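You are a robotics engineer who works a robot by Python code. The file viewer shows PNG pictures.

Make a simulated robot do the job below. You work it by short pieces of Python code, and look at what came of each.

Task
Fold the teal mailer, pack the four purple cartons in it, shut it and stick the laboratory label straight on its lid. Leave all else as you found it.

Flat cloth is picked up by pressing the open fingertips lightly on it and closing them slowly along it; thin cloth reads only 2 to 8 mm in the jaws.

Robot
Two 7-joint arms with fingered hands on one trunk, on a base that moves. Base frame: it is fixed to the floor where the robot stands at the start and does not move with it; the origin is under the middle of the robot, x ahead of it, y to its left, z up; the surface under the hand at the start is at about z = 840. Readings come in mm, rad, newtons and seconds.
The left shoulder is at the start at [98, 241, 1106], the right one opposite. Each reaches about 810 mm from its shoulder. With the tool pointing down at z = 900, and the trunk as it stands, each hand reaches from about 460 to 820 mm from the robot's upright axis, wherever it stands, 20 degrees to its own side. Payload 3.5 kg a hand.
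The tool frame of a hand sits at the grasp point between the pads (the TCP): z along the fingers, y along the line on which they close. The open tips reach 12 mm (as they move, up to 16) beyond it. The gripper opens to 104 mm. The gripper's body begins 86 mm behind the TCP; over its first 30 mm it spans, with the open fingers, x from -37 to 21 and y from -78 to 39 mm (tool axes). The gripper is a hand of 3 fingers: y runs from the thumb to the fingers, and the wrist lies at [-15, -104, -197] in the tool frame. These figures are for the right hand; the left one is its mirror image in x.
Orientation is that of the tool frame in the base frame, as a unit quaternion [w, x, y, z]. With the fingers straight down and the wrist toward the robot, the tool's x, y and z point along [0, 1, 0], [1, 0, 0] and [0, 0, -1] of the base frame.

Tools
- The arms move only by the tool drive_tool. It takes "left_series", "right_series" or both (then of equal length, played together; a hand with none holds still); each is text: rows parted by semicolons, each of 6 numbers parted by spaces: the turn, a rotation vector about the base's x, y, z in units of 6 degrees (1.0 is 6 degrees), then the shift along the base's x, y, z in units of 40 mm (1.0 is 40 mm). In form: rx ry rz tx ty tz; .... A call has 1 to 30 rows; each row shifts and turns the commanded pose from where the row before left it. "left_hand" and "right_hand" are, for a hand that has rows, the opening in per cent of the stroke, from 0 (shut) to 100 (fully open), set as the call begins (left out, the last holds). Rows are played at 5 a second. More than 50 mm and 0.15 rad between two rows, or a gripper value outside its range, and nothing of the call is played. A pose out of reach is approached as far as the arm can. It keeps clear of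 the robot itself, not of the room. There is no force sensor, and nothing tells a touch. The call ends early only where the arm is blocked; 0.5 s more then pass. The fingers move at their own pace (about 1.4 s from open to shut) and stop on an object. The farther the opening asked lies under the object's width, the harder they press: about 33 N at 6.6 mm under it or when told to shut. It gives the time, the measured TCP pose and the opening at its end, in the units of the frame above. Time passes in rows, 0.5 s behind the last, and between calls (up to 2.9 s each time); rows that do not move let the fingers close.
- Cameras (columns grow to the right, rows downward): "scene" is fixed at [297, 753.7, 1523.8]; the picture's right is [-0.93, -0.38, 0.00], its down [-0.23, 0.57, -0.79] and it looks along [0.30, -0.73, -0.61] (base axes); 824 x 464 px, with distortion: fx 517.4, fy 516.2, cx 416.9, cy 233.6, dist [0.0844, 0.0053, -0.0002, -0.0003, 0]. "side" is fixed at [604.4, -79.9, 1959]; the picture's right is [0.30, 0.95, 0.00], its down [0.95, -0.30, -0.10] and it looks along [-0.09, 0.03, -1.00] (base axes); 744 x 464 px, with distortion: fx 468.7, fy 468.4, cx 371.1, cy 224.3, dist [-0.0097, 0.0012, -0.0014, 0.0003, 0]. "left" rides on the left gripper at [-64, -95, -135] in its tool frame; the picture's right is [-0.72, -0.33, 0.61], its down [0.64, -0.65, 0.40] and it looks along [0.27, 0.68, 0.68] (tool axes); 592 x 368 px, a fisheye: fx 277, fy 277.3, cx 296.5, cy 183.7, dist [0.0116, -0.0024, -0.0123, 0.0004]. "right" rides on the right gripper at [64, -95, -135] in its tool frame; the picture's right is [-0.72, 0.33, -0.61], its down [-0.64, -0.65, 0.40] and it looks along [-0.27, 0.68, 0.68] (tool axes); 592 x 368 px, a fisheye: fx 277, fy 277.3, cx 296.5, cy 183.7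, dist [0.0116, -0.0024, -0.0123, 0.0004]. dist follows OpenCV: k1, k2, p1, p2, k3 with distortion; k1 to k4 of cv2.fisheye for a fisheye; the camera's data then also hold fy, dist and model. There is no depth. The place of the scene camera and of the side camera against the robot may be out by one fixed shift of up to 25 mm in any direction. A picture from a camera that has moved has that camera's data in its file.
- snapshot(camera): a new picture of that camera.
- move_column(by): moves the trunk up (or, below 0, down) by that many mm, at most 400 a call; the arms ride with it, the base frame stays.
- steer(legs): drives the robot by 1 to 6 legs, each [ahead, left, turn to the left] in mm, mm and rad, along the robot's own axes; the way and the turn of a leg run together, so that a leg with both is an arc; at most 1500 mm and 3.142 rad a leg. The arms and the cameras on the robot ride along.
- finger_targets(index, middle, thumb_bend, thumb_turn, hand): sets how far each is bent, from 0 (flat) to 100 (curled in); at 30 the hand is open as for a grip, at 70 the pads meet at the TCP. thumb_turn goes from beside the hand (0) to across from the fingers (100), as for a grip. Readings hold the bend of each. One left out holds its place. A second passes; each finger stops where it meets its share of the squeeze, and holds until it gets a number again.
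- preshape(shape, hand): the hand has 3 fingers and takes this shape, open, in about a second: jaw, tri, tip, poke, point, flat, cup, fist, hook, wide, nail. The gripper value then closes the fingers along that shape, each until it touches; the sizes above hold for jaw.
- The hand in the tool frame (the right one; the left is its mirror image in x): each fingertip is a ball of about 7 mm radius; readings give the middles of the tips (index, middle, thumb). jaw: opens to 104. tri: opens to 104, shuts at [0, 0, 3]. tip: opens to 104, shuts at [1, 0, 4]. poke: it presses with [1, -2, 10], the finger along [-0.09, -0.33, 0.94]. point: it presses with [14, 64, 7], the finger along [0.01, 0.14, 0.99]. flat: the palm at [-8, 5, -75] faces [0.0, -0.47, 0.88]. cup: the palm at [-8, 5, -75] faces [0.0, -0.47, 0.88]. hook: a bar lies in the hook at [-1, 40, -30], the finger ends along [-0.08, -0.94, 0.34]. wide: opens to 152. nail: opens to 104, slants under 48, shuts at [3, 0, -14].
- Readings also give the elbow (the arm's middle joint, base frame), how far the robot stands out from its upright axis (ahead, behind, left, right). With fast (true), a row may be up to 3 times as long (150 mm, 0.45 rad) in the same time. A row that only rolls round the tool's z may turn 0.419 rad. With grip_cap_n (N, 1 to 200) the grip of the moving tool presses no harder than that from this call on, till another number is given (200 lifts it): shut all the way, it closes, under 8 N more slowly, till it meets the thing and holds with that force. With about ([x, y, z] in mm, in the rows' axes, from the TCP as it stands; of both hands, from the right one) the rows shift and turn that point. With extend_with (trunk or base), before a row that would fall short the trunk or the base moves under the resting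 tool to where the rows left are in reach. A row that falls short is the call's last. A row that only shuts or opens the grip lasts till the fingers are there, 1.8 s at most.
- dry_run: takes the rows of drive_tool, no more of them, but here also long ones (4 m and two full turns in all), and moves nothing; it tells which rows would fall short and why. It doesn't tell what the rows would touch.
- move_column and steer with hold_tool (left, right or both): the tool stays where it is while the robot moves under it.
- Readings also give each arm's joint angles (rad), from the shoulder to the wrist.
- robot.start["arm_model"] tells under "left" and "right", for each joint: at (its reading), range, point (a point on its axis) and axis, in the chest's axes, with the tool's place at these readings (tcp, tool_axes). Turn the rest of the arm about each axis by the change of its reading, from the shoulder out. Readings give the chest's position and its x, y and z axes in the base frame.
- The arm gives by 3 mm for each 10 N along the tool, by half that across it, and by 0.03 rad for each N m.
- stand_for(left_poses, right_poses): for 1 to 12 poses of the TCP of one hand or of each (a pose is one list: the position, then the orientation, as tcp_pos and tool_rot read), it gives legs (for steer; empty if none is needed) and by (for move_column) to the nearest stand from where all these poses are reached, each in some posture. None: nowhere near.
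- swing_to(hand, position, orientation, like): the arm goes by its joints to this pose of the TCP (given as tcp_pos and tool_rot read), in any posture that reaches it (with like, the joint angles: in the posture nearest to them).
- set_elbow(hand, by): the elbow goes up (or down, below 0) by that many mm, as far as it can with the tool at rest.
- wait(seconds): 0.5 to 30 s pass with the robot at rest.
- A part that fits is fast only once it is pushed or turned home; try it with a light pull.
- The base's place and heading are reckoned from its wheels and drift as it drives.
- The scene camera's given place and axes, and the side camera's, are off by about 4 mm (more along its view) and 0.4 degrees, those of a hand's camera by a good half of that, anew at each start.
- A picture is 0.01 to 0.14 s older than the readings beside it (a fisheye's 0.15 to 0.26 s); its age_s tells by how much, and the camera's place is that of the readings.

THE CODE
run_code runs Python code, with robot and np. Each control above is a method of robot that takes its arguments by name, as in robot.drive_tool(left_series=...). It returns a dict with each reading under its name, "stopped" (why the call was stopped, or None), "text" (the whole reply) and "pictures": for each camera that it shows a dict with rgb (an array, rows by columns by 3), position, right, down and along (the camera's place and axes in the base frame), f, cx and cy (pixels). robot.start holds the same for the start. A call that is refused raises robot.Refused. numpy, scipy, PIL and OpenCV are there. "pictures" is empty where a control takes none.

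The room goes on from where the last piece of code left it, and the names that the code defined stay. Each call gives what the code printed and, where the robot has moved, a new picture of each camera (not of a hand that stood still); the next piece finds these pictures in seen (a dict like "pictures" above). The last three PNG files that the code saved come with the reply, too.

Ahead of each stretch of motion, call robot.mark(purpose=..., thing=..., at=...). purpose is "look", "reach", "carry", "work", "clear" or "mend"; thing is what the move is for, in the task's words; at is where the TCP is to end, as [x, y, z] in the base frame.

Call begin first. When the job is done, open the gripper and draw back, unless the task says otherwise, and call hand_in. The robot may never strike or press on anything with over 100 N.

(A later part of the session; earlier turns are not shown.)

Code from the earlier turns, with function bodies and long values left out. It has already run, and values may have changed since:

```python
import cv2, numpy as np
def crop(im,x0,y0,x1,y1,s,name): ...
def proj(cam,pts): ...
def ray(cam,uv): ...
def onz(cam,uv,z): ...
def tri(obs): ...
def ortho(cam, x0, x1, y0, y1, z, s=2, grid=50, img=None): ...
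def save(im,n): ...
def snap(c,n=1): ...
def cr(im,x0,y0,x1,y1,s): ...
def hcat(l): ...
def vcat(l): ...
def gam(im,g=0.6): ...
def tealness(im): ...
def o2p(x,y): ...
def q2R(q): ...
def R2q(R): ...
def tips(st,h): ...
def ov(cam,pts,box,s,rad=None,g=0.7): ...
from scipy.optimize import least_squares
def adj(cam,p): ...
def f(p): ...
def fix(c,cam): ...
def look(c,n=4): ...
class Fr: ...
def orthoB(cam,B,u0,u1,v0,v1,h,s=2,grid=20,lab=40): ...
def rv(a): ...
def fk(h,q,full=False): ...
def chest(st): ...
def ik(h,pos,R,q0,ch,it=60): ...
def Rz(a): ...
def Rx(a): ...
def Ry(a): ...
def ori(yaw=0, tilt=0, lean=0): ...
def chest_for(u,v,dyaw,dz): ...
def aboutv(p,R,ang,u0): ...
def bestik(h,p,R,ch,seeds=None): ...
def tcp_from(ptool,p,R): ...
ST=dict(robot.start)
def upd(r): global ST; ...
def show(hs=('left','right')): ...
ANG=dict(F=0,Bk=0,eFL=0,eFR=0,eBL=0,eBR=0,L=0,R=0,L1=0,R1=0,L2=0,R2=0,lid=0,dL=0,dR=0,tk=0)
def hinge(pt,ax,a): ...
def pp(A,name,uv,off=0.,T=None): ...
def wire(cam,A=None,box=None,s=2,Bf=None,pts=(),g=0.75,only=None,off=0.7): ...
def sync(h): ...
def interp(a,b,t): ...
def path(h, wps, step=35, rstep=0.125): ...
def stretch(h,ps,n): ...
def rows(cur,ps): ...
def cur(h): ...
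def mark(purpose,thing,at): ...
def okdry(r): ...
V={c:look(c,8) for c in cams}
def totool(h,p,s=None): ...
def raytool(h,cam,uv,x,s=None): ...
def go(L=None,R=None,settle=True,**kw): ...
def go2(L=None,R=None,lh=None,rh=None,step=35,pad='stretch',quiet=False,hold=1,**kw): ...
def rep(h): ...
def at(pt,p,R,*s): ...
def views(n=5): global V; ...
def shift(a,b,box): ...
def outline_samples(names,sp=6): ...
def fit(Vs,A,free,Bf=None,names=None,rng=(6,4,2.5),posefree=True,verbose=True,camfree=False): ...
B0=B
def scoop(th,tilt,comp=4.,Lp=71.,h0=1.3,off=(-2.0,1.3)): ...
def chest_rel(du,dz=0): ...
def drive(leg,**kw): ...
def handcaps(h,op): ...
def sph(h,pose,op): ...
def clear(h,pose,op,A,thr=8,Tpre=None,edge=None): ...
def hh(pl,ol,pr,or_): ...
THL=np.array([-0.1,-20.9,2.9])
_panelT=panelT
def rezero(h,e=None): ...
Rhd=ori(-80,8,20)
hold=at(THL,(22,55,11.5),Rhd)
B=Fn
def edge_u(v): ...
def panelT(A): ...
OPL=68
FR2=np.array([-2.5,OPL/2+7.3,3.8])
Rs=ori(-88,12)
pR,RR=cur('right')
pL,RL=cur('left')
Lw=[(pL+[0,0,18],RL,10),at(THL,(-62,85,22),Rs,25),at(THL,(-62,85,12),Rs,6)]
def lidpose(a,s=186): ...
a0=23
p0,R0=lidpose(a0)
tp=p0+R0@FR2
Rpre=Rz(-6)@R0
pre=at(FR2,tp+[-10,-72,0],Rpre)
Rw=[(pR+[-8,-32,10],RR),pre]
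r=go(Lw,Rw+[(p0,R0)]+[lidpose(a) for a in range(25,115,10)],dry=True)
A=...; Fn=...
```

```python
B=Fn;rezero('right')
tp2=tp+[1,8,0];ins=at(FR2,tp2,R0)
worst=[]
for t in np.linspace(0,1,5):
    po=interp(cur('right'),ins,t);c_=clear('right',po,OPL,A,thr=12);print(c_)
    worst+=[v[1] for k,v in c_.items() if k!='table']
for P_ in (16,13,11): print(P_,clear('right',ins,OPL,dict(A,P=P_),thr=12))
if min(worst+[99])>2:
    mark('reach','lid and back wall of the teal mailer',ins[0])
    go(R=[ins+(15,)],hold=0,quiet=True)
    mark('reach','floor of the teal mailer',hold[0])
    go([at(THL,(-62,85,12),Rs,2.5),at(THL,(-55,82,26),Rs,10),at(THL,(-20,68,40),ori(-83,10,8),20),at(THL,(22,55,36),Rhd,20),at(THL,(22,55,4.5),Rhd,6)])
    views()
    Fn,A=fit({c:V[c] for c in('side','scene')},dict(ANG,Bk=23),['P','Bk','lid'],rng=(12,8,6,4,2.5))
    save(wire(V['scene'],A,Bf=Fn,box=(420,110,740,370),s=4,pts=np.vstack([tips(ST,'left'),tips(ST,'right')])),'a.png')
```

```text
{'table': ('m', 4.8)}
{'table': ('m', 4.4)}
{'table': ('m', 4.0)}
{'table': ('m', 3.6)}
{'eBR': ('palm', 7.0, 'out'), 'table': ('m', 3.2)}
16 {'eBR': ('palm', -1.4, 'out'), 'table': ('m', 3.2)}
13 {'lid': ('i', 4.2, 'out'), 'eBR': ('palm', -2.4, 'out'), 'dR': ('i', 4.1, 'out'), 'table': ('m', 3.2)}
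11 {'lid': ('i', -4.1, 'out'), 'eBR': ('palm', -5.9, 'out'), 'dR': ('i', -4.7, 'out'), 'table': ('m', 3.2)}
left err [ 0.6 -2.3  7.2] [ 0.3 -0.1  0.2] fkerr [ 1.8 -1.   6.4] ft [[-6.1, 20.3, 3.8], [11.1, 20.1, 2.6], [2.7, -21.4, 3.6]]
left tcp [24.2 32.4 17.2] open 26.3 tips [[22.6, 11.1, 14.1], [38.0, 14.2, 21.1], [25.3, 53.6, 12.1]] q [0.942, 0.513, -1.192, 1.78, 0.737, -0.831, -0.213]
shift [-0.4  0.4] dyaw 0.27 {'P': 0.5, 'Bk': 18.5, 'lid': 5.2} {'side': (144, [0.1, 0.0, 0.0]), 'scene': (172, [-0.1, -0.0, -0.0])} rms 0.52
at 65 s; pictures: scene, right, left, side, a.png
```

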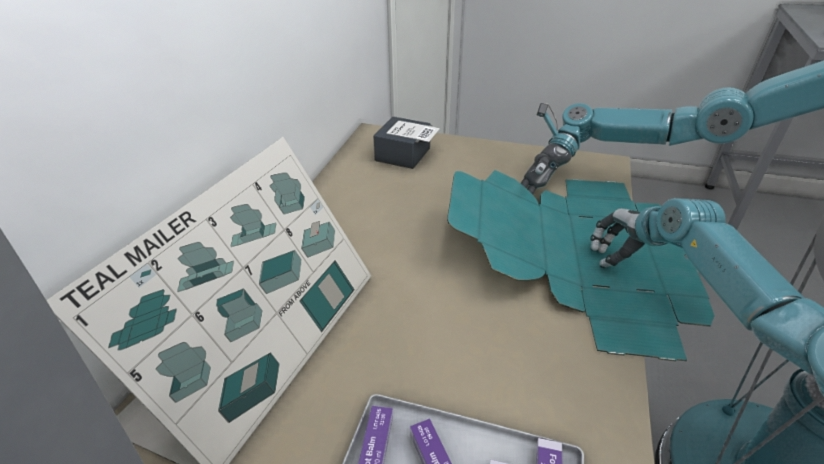

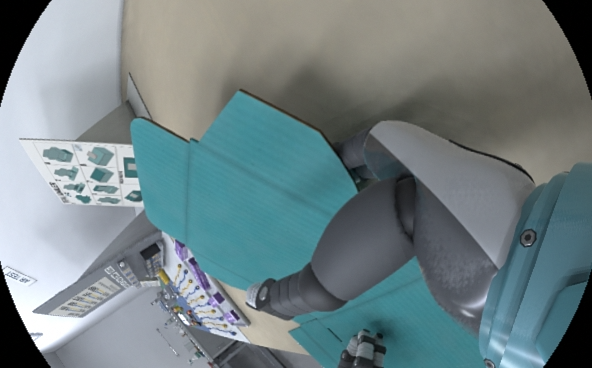

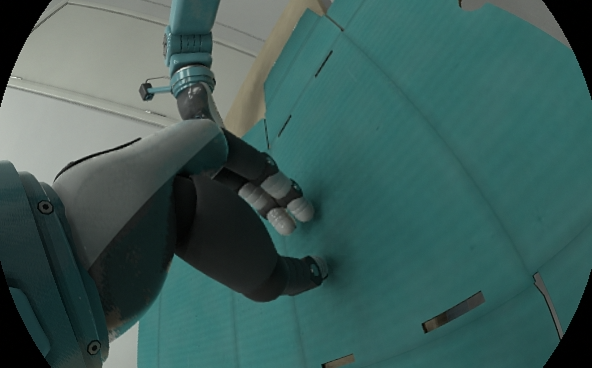

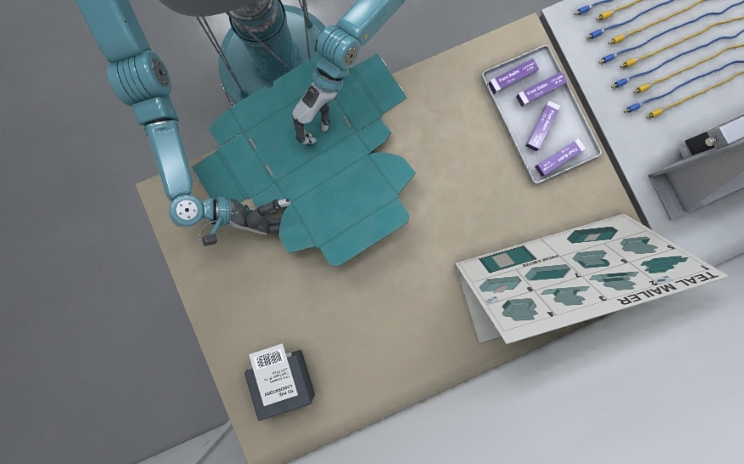

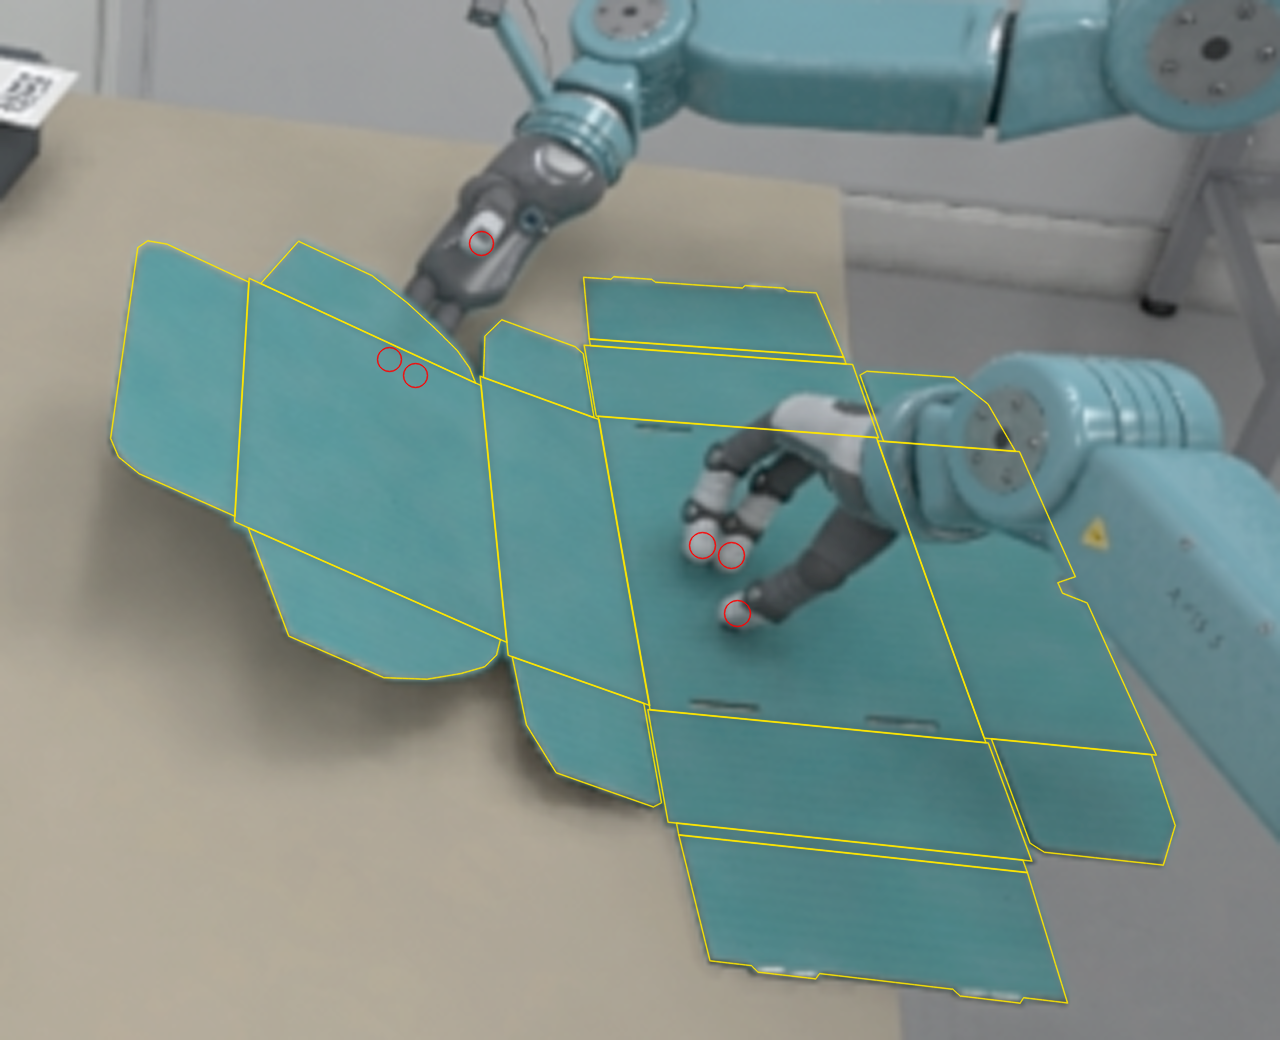

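```python
B=Fn
W=[lidpose(a) for a in (29,36,44,52,60,68,76,84,91,97)]
mark('work','back wall of the teal mailer',W[-1][0])
go(R=W);rep('left')
views()
Fn,A=fit({c:V[c] for c in('side','scene')},dict(ANG,Bk=92,lid=8),['Bk','lid','P'],rng=(12,8,6,4,2.5))
Fn,A=fit(V,A,['Bk','lid','P'],Bf=Fn,rng=(8,6,4,2.5))
save(wire(V['scene'],A,Bf=Fn,box=(460,60,780,370),s=4,pts=np.vstack([tips(ST,'left'),tips(ST,'right')])),'a.png')
```

```text
right err [ 0.2 -0.7  0.1] [-0.1 -0.8 -0.3] fkerr [ 1.1 -1.  -1.7] ft [[5.9, 41.1, 3.9], [-11.0, 41.6, 5.2], [-0.4, -41.4, 3.6]]
right tcp [  27.4 -107.8  119. ] open 68.1 tips [[68.0, -100.2, 124.7], [67.7, -96.2, 108.2], [-14.1, -109.0, 120.0]] q [0.504, 0.145, 0.113, 1.171, 1.784, -1.34, 0.086]
left err [ 1.6 -1.4  9.1] [ 0.1 -0.1  0.1] fkerr [ 0.7 -2.6  8.3] ft [[-6.1, 20.3, 3.8], [11.1, 20.1, 2.6], [-1.6, -20.3, 2.5]]
left tcp [25.9 32.8 19.1] open 25.3 tips [[24.1, 11.6, 16.1], [39.5, 14.6, 23.1], [22.8, 52.3, 13.6]] q [0.944, 0.513, -1.194, 1.778, 0.742, -0.827, -0.216]
shift [-6.2 -1.1] dyaw -2.35 {'Bk': 76.8, 'lid': 28.2, 'P': -2.5} {'side': (177, [0.1, 0.1, -0.0]), 'scene': (227, [-0.1, -0.1, 0.1])} rms 0.58
shift [-5.3 -0.6] dyaw -2.31 {'Bk': 74.9, 'lid': 23.8, 'P': -0.6} {'left': (34, [-0.7, -6.3, -0.2]), 'right': (12, [-8.1, 0.6, 0.3]), 'side': (179, [0.2, 0.1, -0.0]), 'scene': (236, [-0.0, -0.0, 0.1])} rms 0.84
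at 68 s; pictures: scene, right, side, a.png
```

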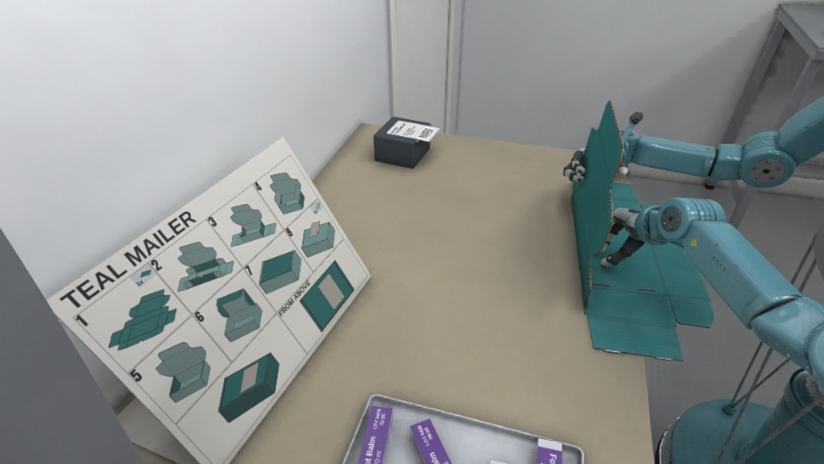

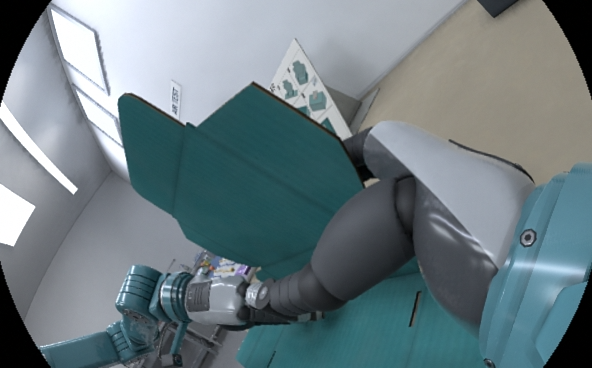

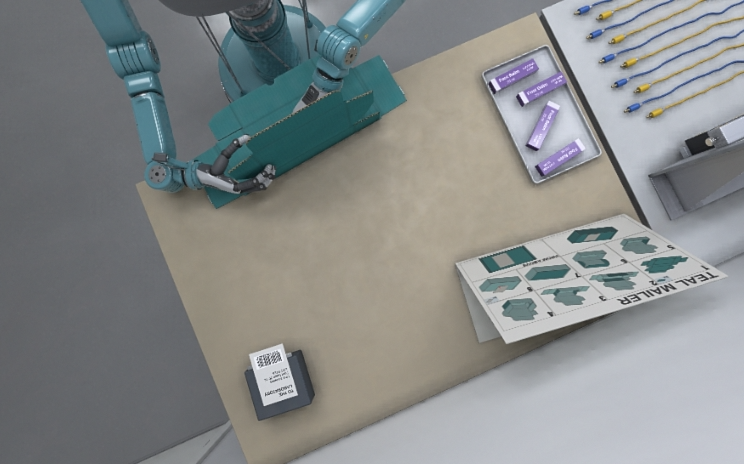

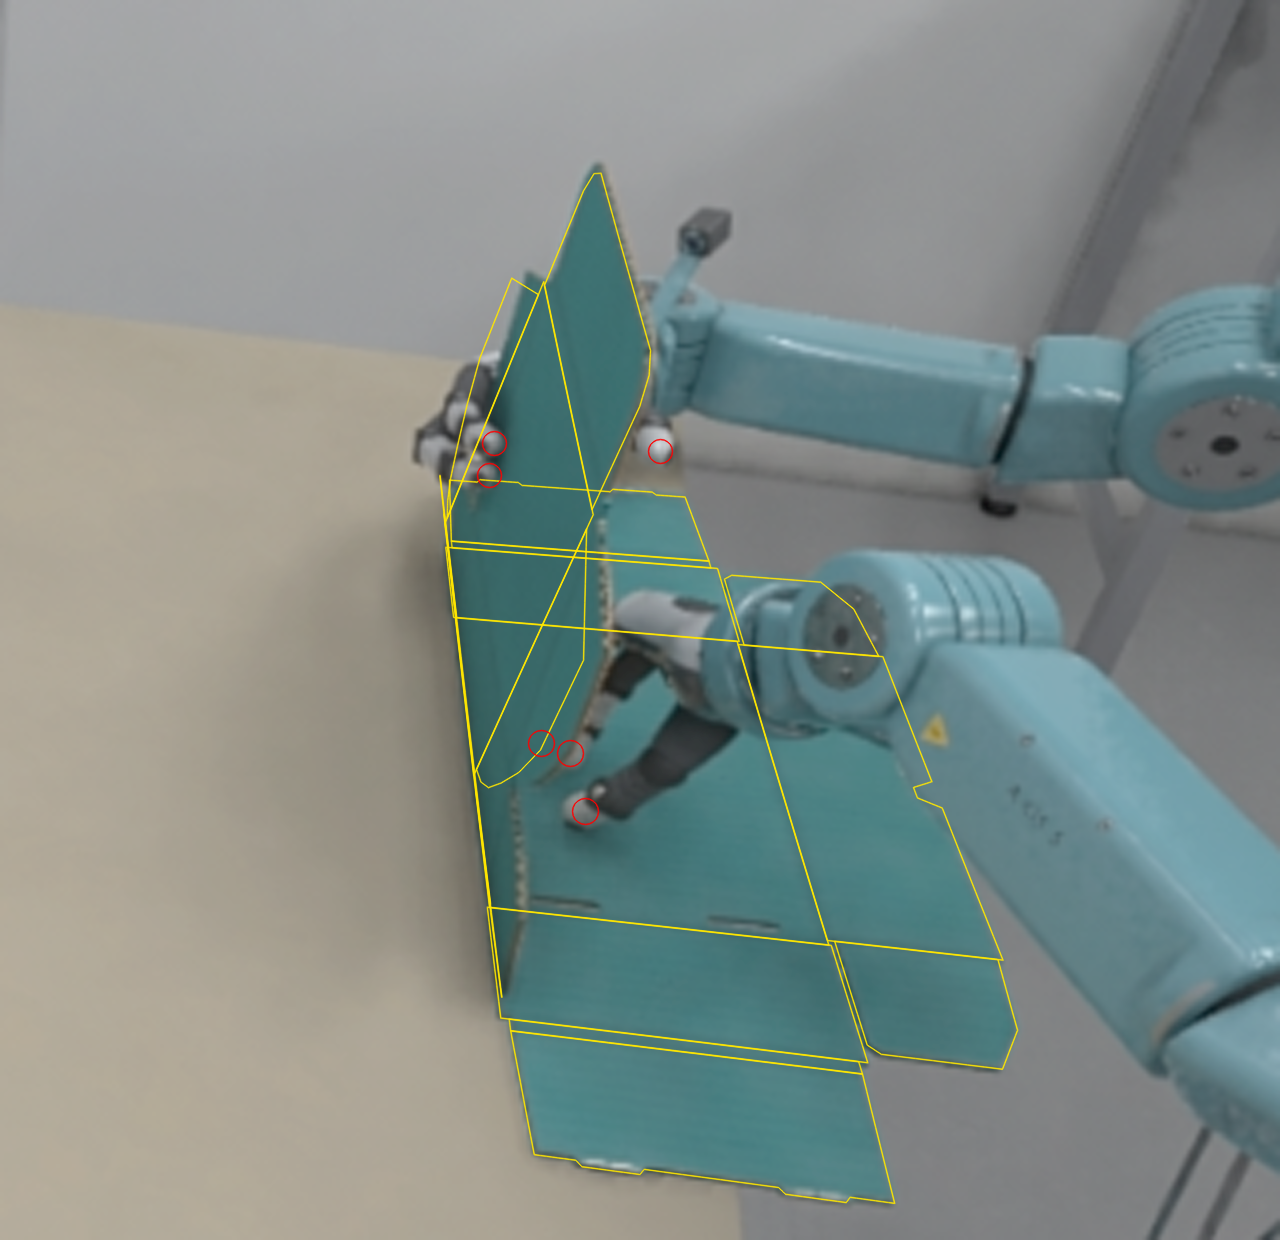

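```python
def fitkp(kp,A,free,Bf=None,pose=True):
    Bf=Bf or B;A=dict(A);x0=np.array([*Bf.o[:2],Bf.yaw]+[A[k] for k in free],float)
    def f(x):
        a=dict(A);a.update(zip(free,x[3:]));T=panelT(a);F_=Fr(*x[:3])
        return np.concatenate([proj(V[c],F_.w(pp(a,n,q,0,T)))-np.array(uv) for c,n,q,uv in kp]+[(x[:3]-x0[:3])*(.02 if pose else 10),(x[3:]-x0[3:])*.005])
    s_=least_squares(f,x0,loss='soft_l1');x=s_.x;A.update(zip(free,x[3:]));Fn=Fr(*x[:3])
    print('shift',B.l(Fn.o)[:2].round(1),'dyaw',round(Fn.yaw-B.yaw,2),{k:round(float(A[k]),1) for k in free},s_.fun[:2*len(kp)].round(1).tolist())
    return Fn,A
def px(box,s,a,b): return (box[0]+a/s-.5,box[1]+b/s-.5)
bx=(460,60)
kp=[('scene',n,q,px(bx,4,*uv)) for n,q,uv in [('dL',(257,167.5),(605,510)),('dL',(210,167.5),(610,640)),('dL',(147,105.5),(538,785)),('eBL',(80,182.5),(503,995)),('eBL',(126,182.5),(523,905)),('dR',(257,-167.5),(527,272)),('L2',(-67,264),(894,1203)),('L2',(67,264),(534,1154)),('R2',(-67,-264),(685,497)),('eFL',(-126,182.5),(1017,1030))]]
Fn,A=fitkp(kp,dict(ANG,Bk=90,lid=8),['Bk','lid'])
save(wire(V['scene'],A,Bf=Fn,box=(540,90,720,370),s=4,pts=np.vstack([tips(ST,'left'),tips(ST,'right')])),'a.png')
save(hcat([wire(V['side'],A,Bf=Fn,box=(180,40,420,220),s=5)]),'b.png')
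save(wire(V['right'],A,Bf=Fn,s=2),'c.png')
```

```text
shift [-5.9 -3.3] dyaw -2.27 {'Bk': 95.0, 'lid': -5.9} [0.2, 34.8, -7.3, 25.6, -0.7, -4.8, 1.2, -0.7, 4.1, 3.1, 0.3, -1.0, -0.0, -0.7, 0.4, -1.1, -0.0, -0.4, -4.0, 9.3]
at 68 s; pictures: a.png, b.png, c.png
```

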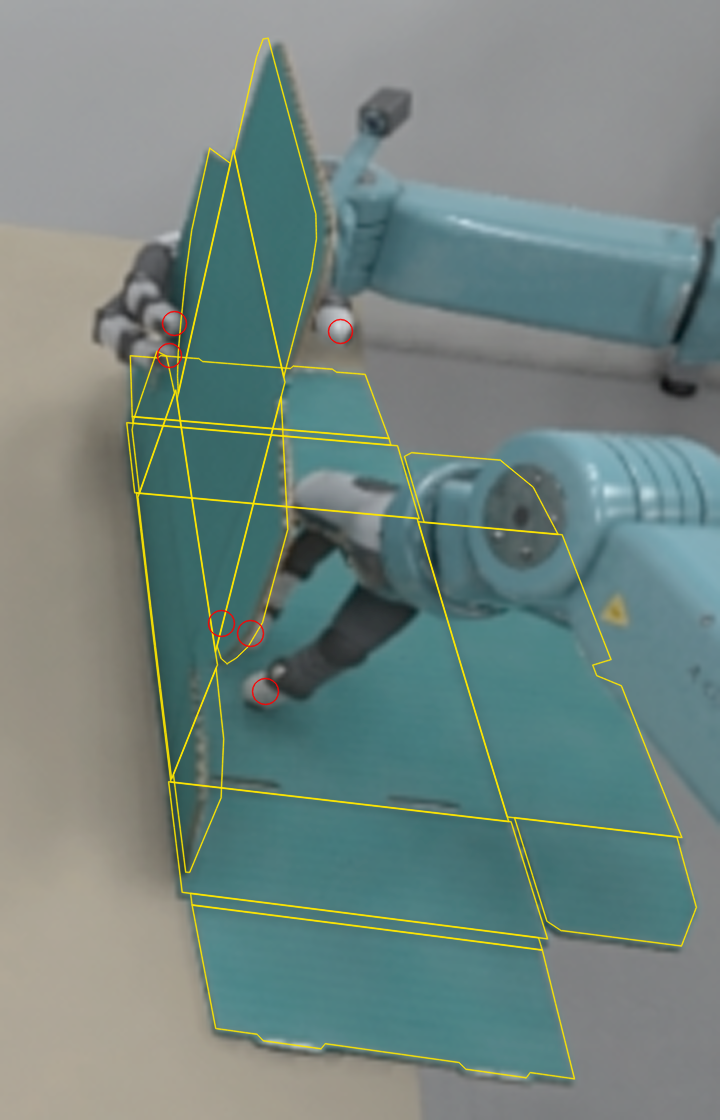

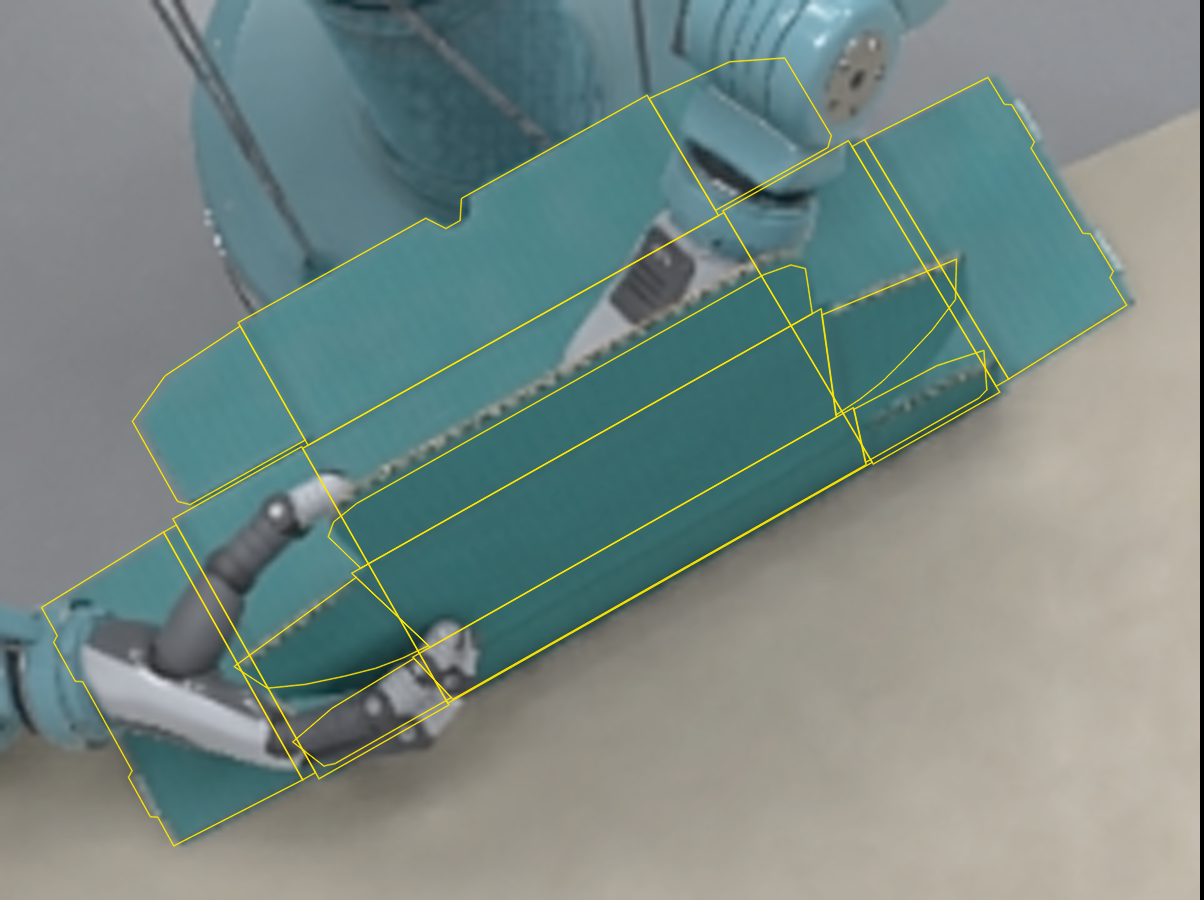

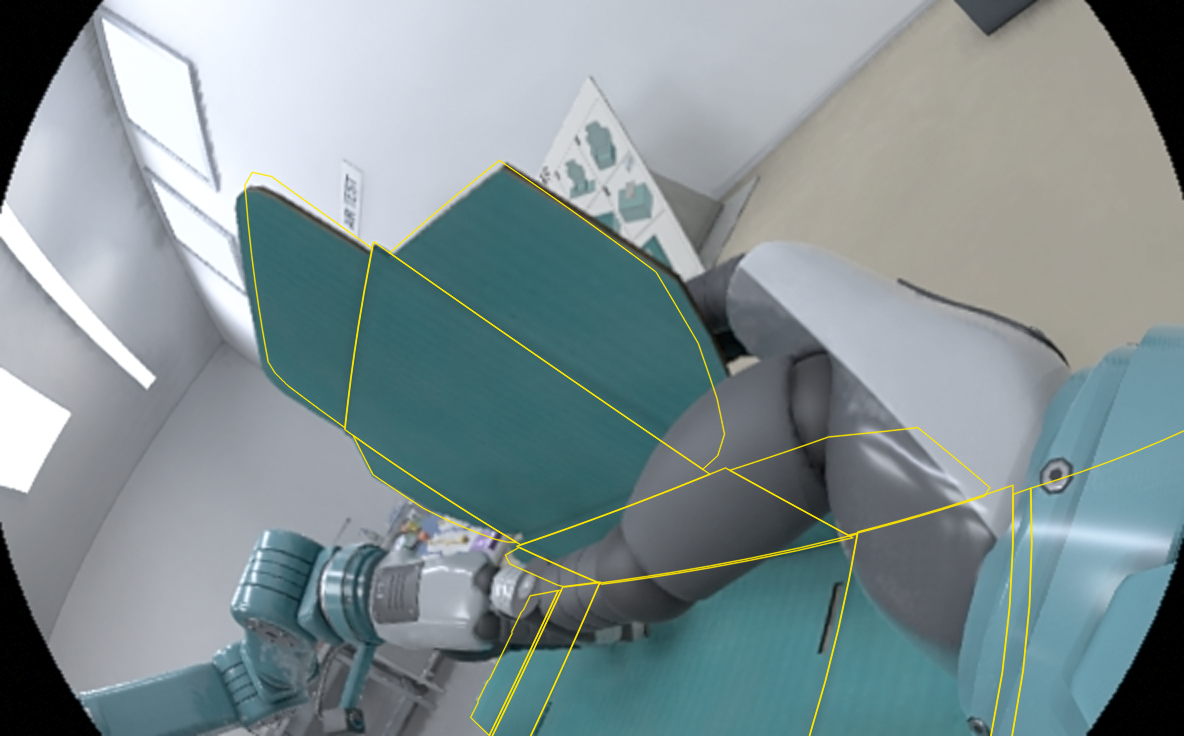

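```python
kp=[('scene',n,q,px((460,60),4,*uv)) for n,q,uv in [('dL',(257,167.5),(607,640)),('dL',(147,105.5),(530,787)),('eBL',(80,182.5),(503,995)),('eBL',(126,182.5),(522,918)),('eBL',(141.5,114.5),(514,788)),('dR',(257,-167.5),(529,272)),('L2',(-67,264),(894,1203)),('L2',(67,264),(534,1154)),('R2',(-67,-264),(685,497))]]
kp+=[('side',n,q,px((180,40),5,*uv)) for n,q,uv in [('dL',(257,167.5),(963,256)),('dR',(257,-167.5),(240,665)),('eBL',(126,182.5),(990,368)),('eBL',(141.5,114.5),(868,424)),('L2',(-67,264),(997,77)),('L2',(67,264),(1135,303)),('R2',(67,-264),(180,846))]]
kp+=[('right',n,q,px((0,0),2,*uv)) for n,q,uv in [('dR',(257,-167.5),(505,163)),('lid',(286,-105.5),(372,246))]]
Fn,A=fitkp(kp,dict(ANG,Bk=86,lid=8),['Bk','lid'])
save(hcat([wire(V['scene'],A,Bf=Fn,box=(540,90,720,370),s=3),wire(V['side'],A,Bf=Fn,box=(180,40,420,220),s=4)]),'a.png')
```

```text
shift [-4.8 -1.4] dyaw -2.21 {'Bk': 88.9, 'lid': 4.3} [-0.5, 3.0, -3.4, -5.2, 0.4, 0.0, 0.4, 0.2, 0.3, 0.1, -0.5, -0.6, -0.2, 0.2, -0.0, -0.2, -0.5, -0.0, -0.1, 0.6, 0.1, 0.5, 1.2, -1.3, -0.0, -0.1, -1.0, 0.1, -0.8, 0.4, -0.1, 0.1, -2.6, -0.1, -0.1, 0.0]
at 68 s; pictures: a.png
```

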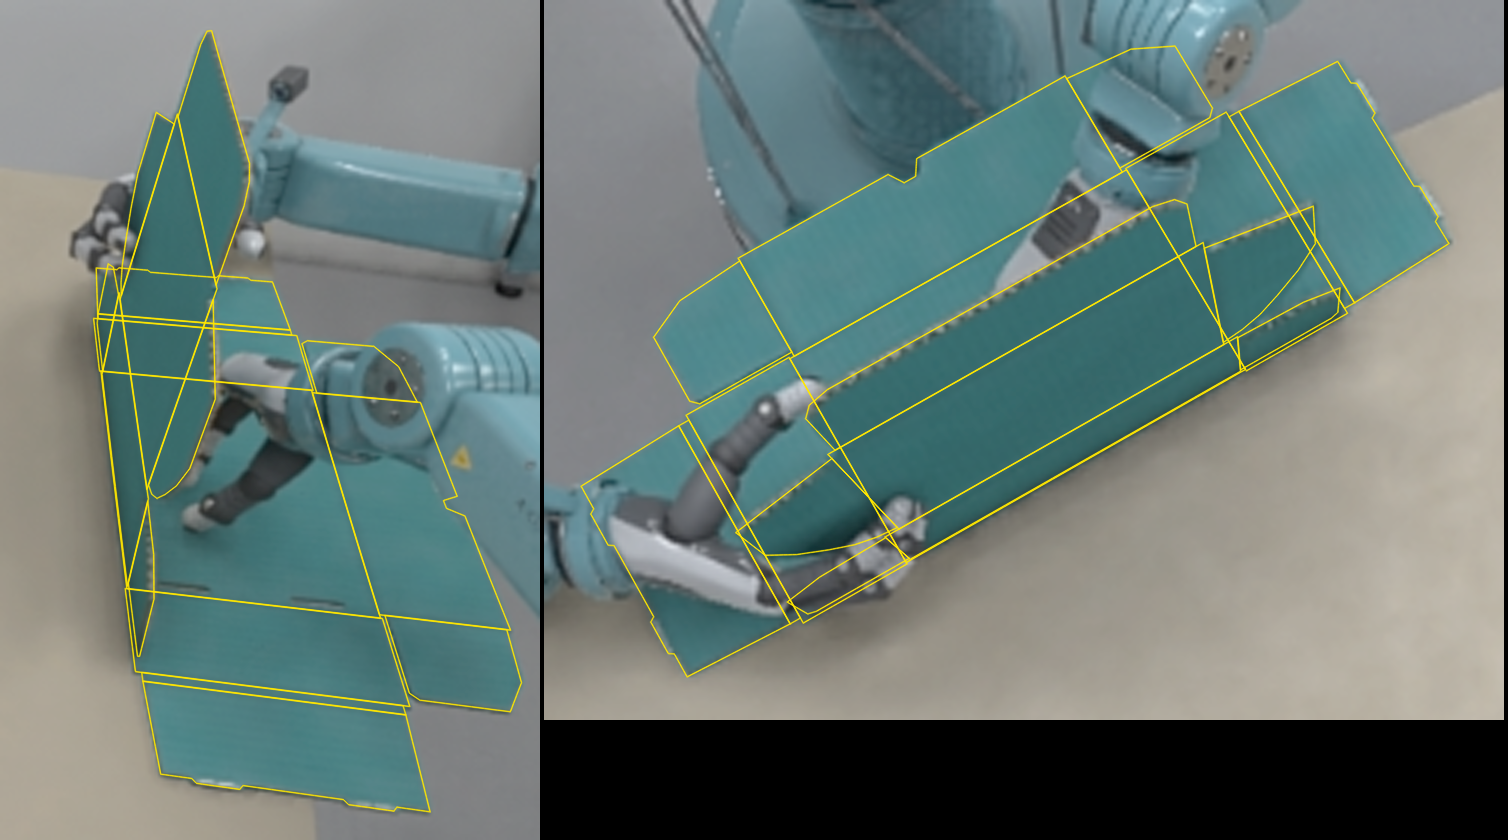

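```python
B=Fn;EDGE=edge_u(0)
def meas(h): return B.l(ST[h+'_tcp_pos']),B.R.T@q2R(ST[h+'_tool_rot'])
print(clear('left',meas('left'),26,dict(ANG,Bk=104,lid=5),thr=15),clear('right',meas('right'),68,A))
W=[lidpose(a) for a in (97,102,107)]
mark('work','back wall of the teal mailer',W[-1][0])
go(R=W);V1=views()
go(R=[lidpose(a) for a in (100,92,84,78)])
views()
for nm,VV,Ag in (('a',V1,dict(ANG,Bk=104,lid=4)),('b',V,dict(ANG,Bk=90,lid=0))):
    save(hcat([wire(VV['scene'],Ag,box=(540,90,720,370),s=3),wire(VV['side'],Ag,box=(180,40,420,220),s=4)]),nm+'.png')
```

```text
{'base': ('t', 3.2, 'in'), 'Bk': ('m', 10.4, 'in'), 'lid': ('palm', 3.9, 'in'), 'dL': ('wr', 7.5, 'in'), 'table': ('t', 5.5)} {'lid': ('m', -4.6, 'out'), 'dR': ('i', -4.6, 'out')}
right err [ 1.   0.8 -0.4] [-0.1 -0.7 -0.4] fkerr [ 0.8 -0.2 -0.7] ft [[5.9, 41.1, 3.9], [-10.7, 40.4, 4.1], [-0.4, -41.4, 3.6]]
right tcp [   8.4 -106.3  110.1] open 67.5 tips [[47.8, -98.6, 121.5], [48.9, -96.1, 105.1], [-32.8, -107.5, 105.1]] q [0.393, 0.215, 0.03, 1.264, 1.965, -1.262, -0.106]
right err [ 1.3  0.  -1.4] [ 0.1 -0.5 -0.1] fkerr [ 0.5 -0.9 -1.6] ft [[5.9, 41.1, 3.9], [-11.2, 42.0, 4.3], [-0.4, -41.4, 3.6]]
right tcp [  68.2 -107.1  123.7] open 67.9 tips [[108.8, -99.6, 118.0], [104.3, -95.8, 101.9], [28.6, -108.4, 136.3]] q [0.541, 0.276, -0.096, 1.206, 1.838, -1.136, 0.421]
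at 72 s; pictures: scene, right, side, a.png, b.png
```

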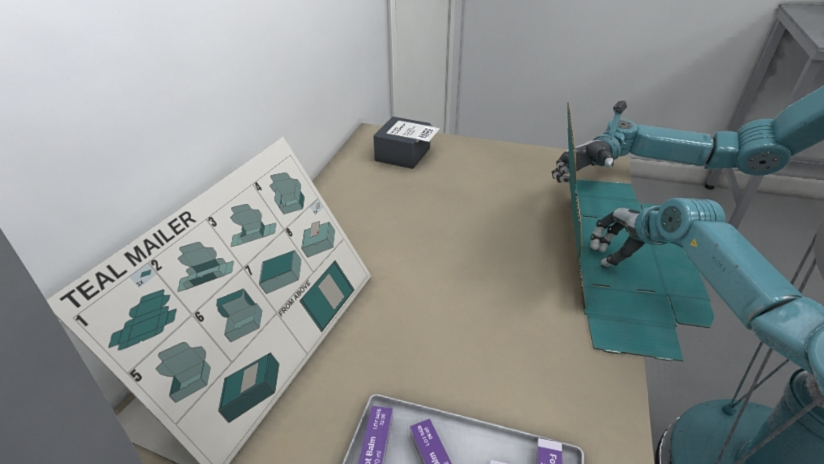

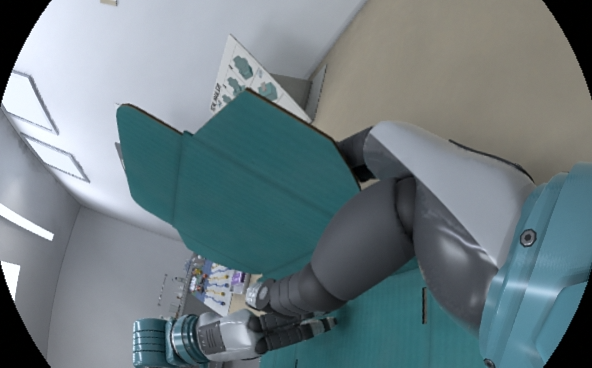

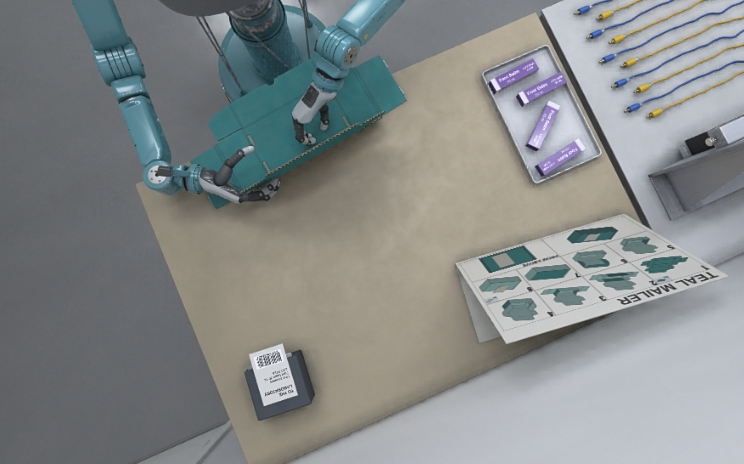

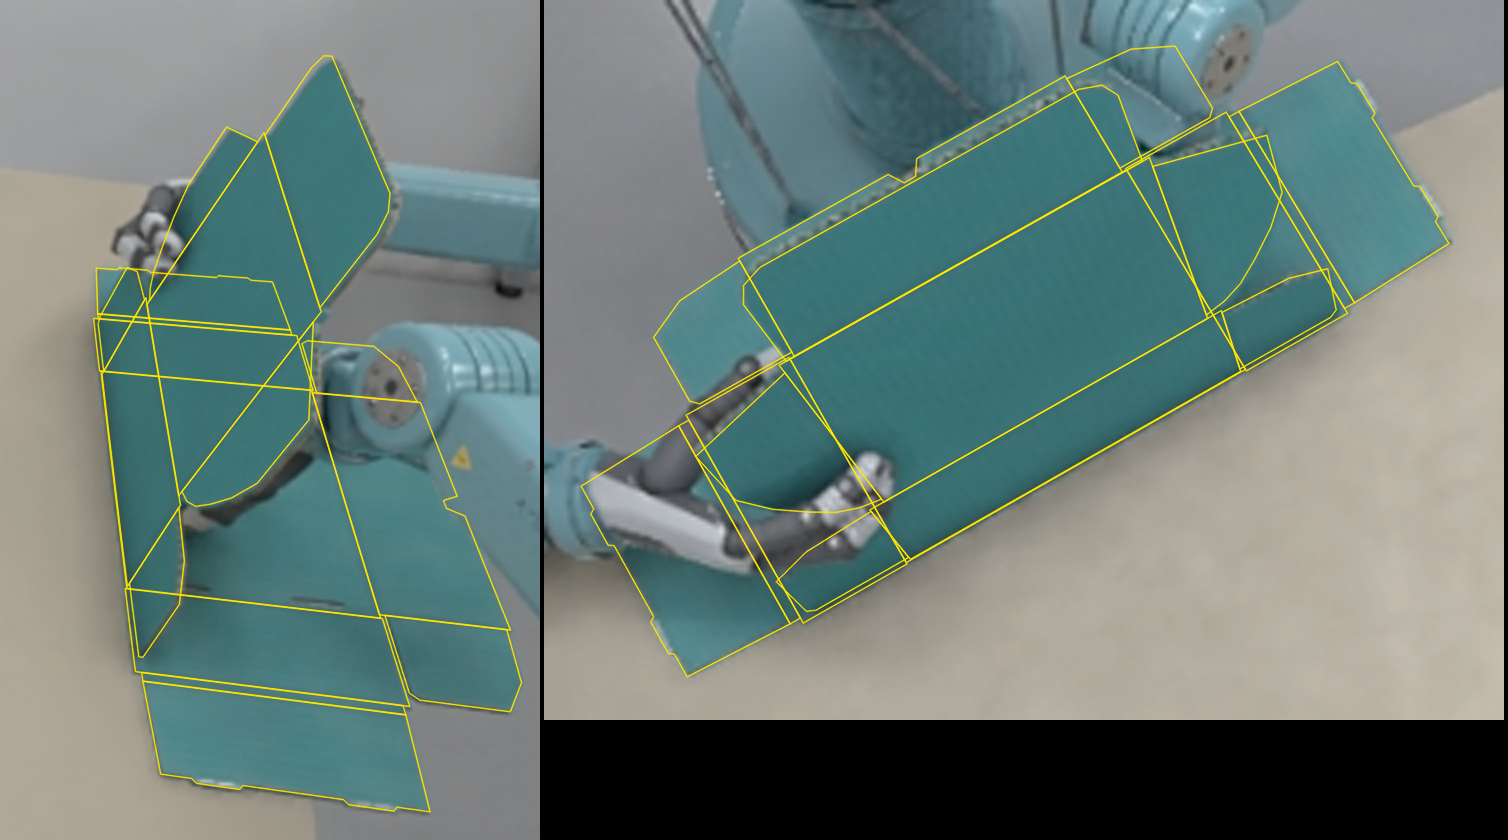

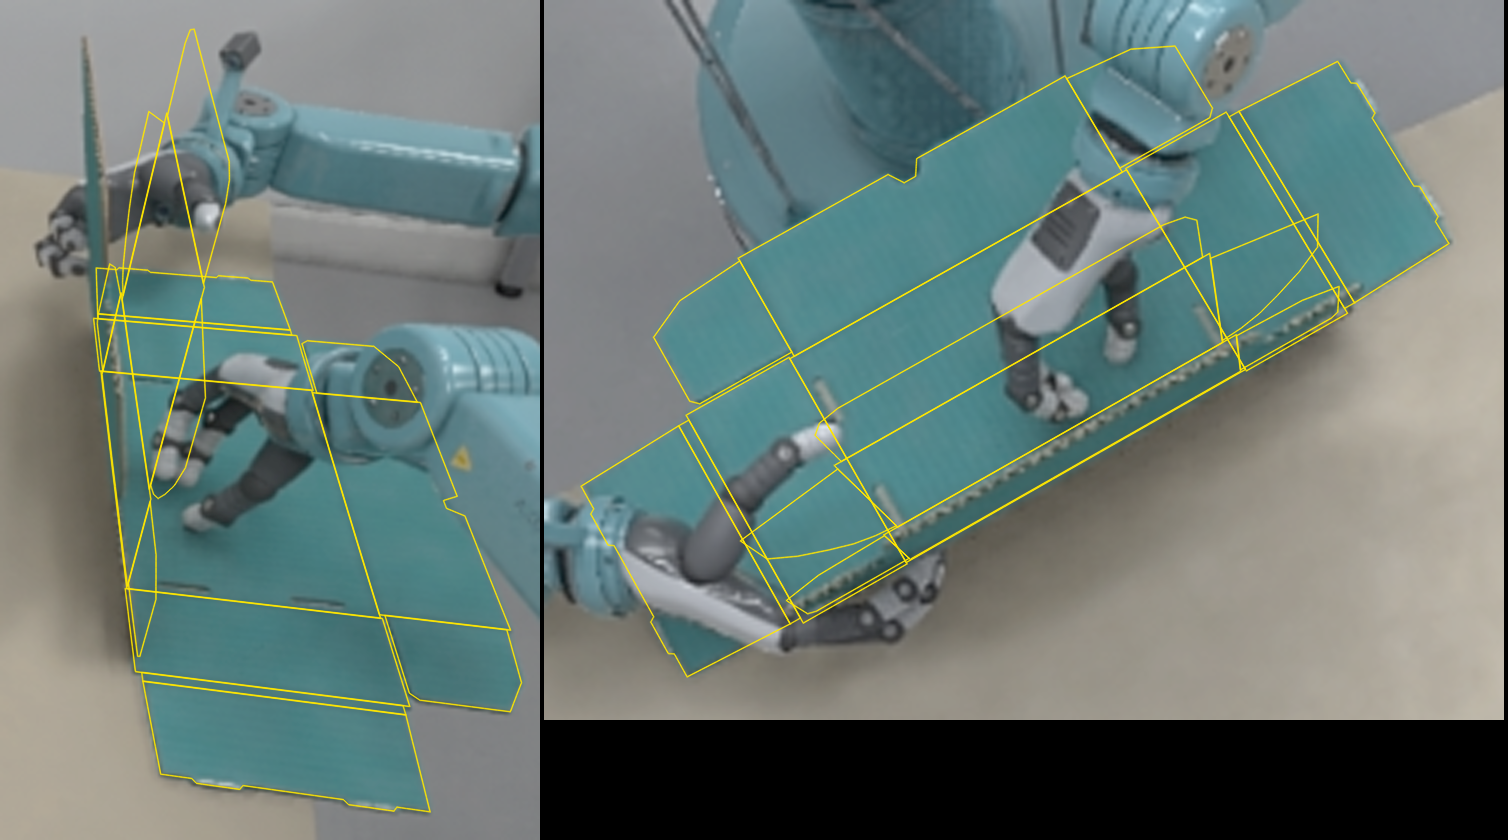

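```python
kp=[('scene','tk',(351,-85),px((540,90),3,84,38)),('side','dL',(257,167.5),px((180,40),4,1362-544,286)),('right','dR',(257,-167.5),(247.5,89)),('right','lid',(286,-105.5),(186,131)),('scene','eBL',(126,182.5),px((540,90),3,135,610))]
Fn,A=fitkp(kp,dict(ANG,Bk=78,lid=0),['Bk','lid'],pose=False)
print(clear('right',meas('right'),68,A,thr=15))
save(hcat([wire(V['scene'],A,box=(540,90,620,330),s=4),gam(cr(V['scene']['rgb'],545,135,600,200,14))]),'a.png')
```

```text
shift [-0.  0.] dyaw 0.0 {'Bk': 79.0, 'lid': -2.9} [-0.6, -1.0, -0.7, -0.2, -6.8, -2.3, -4.7, -1.0, 0.2, -3.9]
{'lid': ('m', 1.2, 'out'), 'eBR': ('palm', 7.0, 'out'), 'dR': ('i', 0.4, 'out')}
at 72 s; pictures: a.png
```

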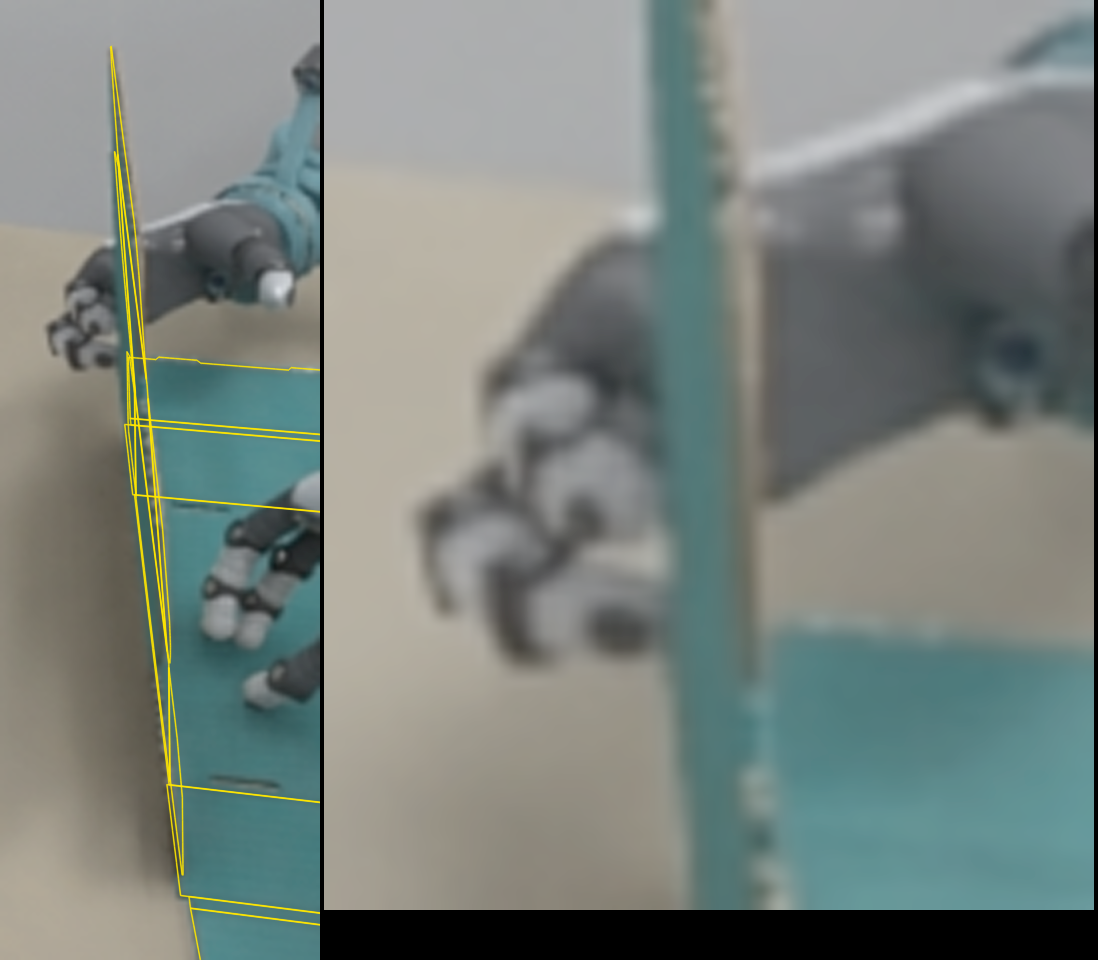

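```python
A122=dict(ANG,Bk=123,lid=5)
out=[]
for u_ in (-5,5):
  for yaw in (-80,-60,-40):
    for tilt in (8,18,28):
      for lean in (10,20,30):
        R_=ori(yaw,tilt,lean);po=at(THL,(u_,45,11.5),R_)
        c_=clear('left',po,26,A122,thr=60)
        m=min([v[1] for k,v in c_.items() if k not in('base','table')]+[60])
        out.append((m,u_,yaw,tilt,lean,round(np.degrees(np.arccos(-R_[2,2]))),c_['base'][0],hh(po,26,lidpose(125),68)[2]))
for o in sorted(out,key=lambda o:o[5]):
    if o[0]>6: print(o)
print(edge_u(45),clear('right',lidpose(124),68,A122))
```

```text
(8.3, -5, -80, 28, 30, 40, 't', 84.4)
(8.5, -5, -60, 28, 30, 40, 't', 77.1)
-34.497510199908426 {'lid': ('m', -2.2, 'out'), 'dR': ('m', 1.4, 'out')}
at 72 s; pictures: none, as the robot has not moved
```

```python
A122=dict(ANG,Bk=121,lid=5)
out=[]
for u_ in (-5,5):
  for yaw in (-45,-30,-15,0):
    for tilt in (8,15,22,30):
      for lean in (0,10,20):
        R_=ori(yaw,tilt,lean);po=at(THL,(u_,45,11.5),R_)
        c_=clear('left',po,26,A122,thr=60)
        m=min([(v[1],k,v[0]) for k,v in c_.items() if k not in('base','table')]+[(60,'','')])
        out.append((m,u_,yaw,tilt,lean,round(np.degrees(np.arccos(-R_[2,2]))),c_['base'][0],hh(po,26,lidpose(123),68)[2]))
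for o in sorted(out,key=lambda o:o[5]):
    if o[0][0]>-4: print(o)
```

```text
at 72 s; pictures: none, as the robot has not moved
```

```python
for o in sorted(out,key=lambda o:-o[0][0])[:14]: print(o)
for u_,yaw,tilt,lean in [(-8,-90,10,30),(-8,-90,10,35),(-8,-70,15,32),(-8,-70,20,30),(-12,-70,15,28)]:
    R_=ori(yaw,tilt,lean);po=at(THL,(u_,45,11.5),R_);print(u_,yaw,tilt,lean,clear('left',po,26,A122,thr=25))
```

```text
((-6.2, 'lid', 'm'), -5, -45, 30, 20, 36, 't', 87.0)
((-9.3, 'lid', 'm'), -5, -45, 22, 20, 29, 't', 82.8)
((-9.4, 'lid', 'palm'), -5, -30, 30, 10, 31, 't', 97.4)
((-9.6, 'lid', 'm'), 5, -30, 30, 20, 36, 't', 89.3)
((-9.7, 'lid', 'm'), -5, -30, 30, 20, 36, 't', 90.7)
((-9.8, 'lid', 'm'), 5, -45, 30, 20, 36, 't', 87.2)
((-10.0, 'lid', 'm'), -5, 0, 30, 10, 31, 't', 77.3)
((-10.0, 'lid', 'm'), -5, 0, 30, 20, 36, 't', 72.2)
((-10.3, 'lid', 'm'), -5, -15, 30, 10, 31, 't', 100.5)
((-10.3, 'lid', 'm'), -5, 0, 30, 0, 30, 't', 86.9)
((-10.5, 'lid', 'm'), -5, -15, 30, 20, 36, 't', 89.4)
((-10.8, 'lid', 'palm'), -5, -15, 30, 0, 30, 't', 111.2)
((-10.9, 'lid', 'palm'), -5, -45, 30, 10, 31, 't', 95.8)
((-11.5, 'lid', 'palm'), -5, -30, 22, 20, 29, 't', 86.0)
-8 -90 10 30 {'base': ('t', 1.0, 'in'), 'lid': ('wr', 0.5, 'in'), 'tk': ('wr', 6.0, 'in'), 'dL': ('wr', -3.1, 'in'), 'table': ('t', 3.3)}
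-8 -90 10 35 {'base': ('t', 1.0, 'in'), 'lid': ('wr', 12.1, 'in'), 'tk': ('wr', 16.2, 'in'), 'dL': ('wr', 9.9, 'in'), 'table': ('t', 3.3)}
-8 -70 15 32 {'base': ('t', 1.0, 'in'), 'lid': ('palm', 14.8, 'in'), 'dL': ('wr', 24.4, 'in'), 'table': ('t', 3.3)}
-8 -70 20 30 {'base': ('t', 0.9, 'in'), 'lid': ('palm', 13.8, 'in'), 'dL': ('wr', 22.9, 'in'), 'table': ('t', 3.2)}
-12 -70 15 28 {'base': ('t', 1.0, 'in'), 'lid': ('palm', 11.5, 'in'), 'tk': ('wr', 20.2, 'in'), 'dL': ('wr', 19.0, 'in'), 'table': ('t', 3.3)}
at 72 s; pictures: none, as the robot has not moved
```

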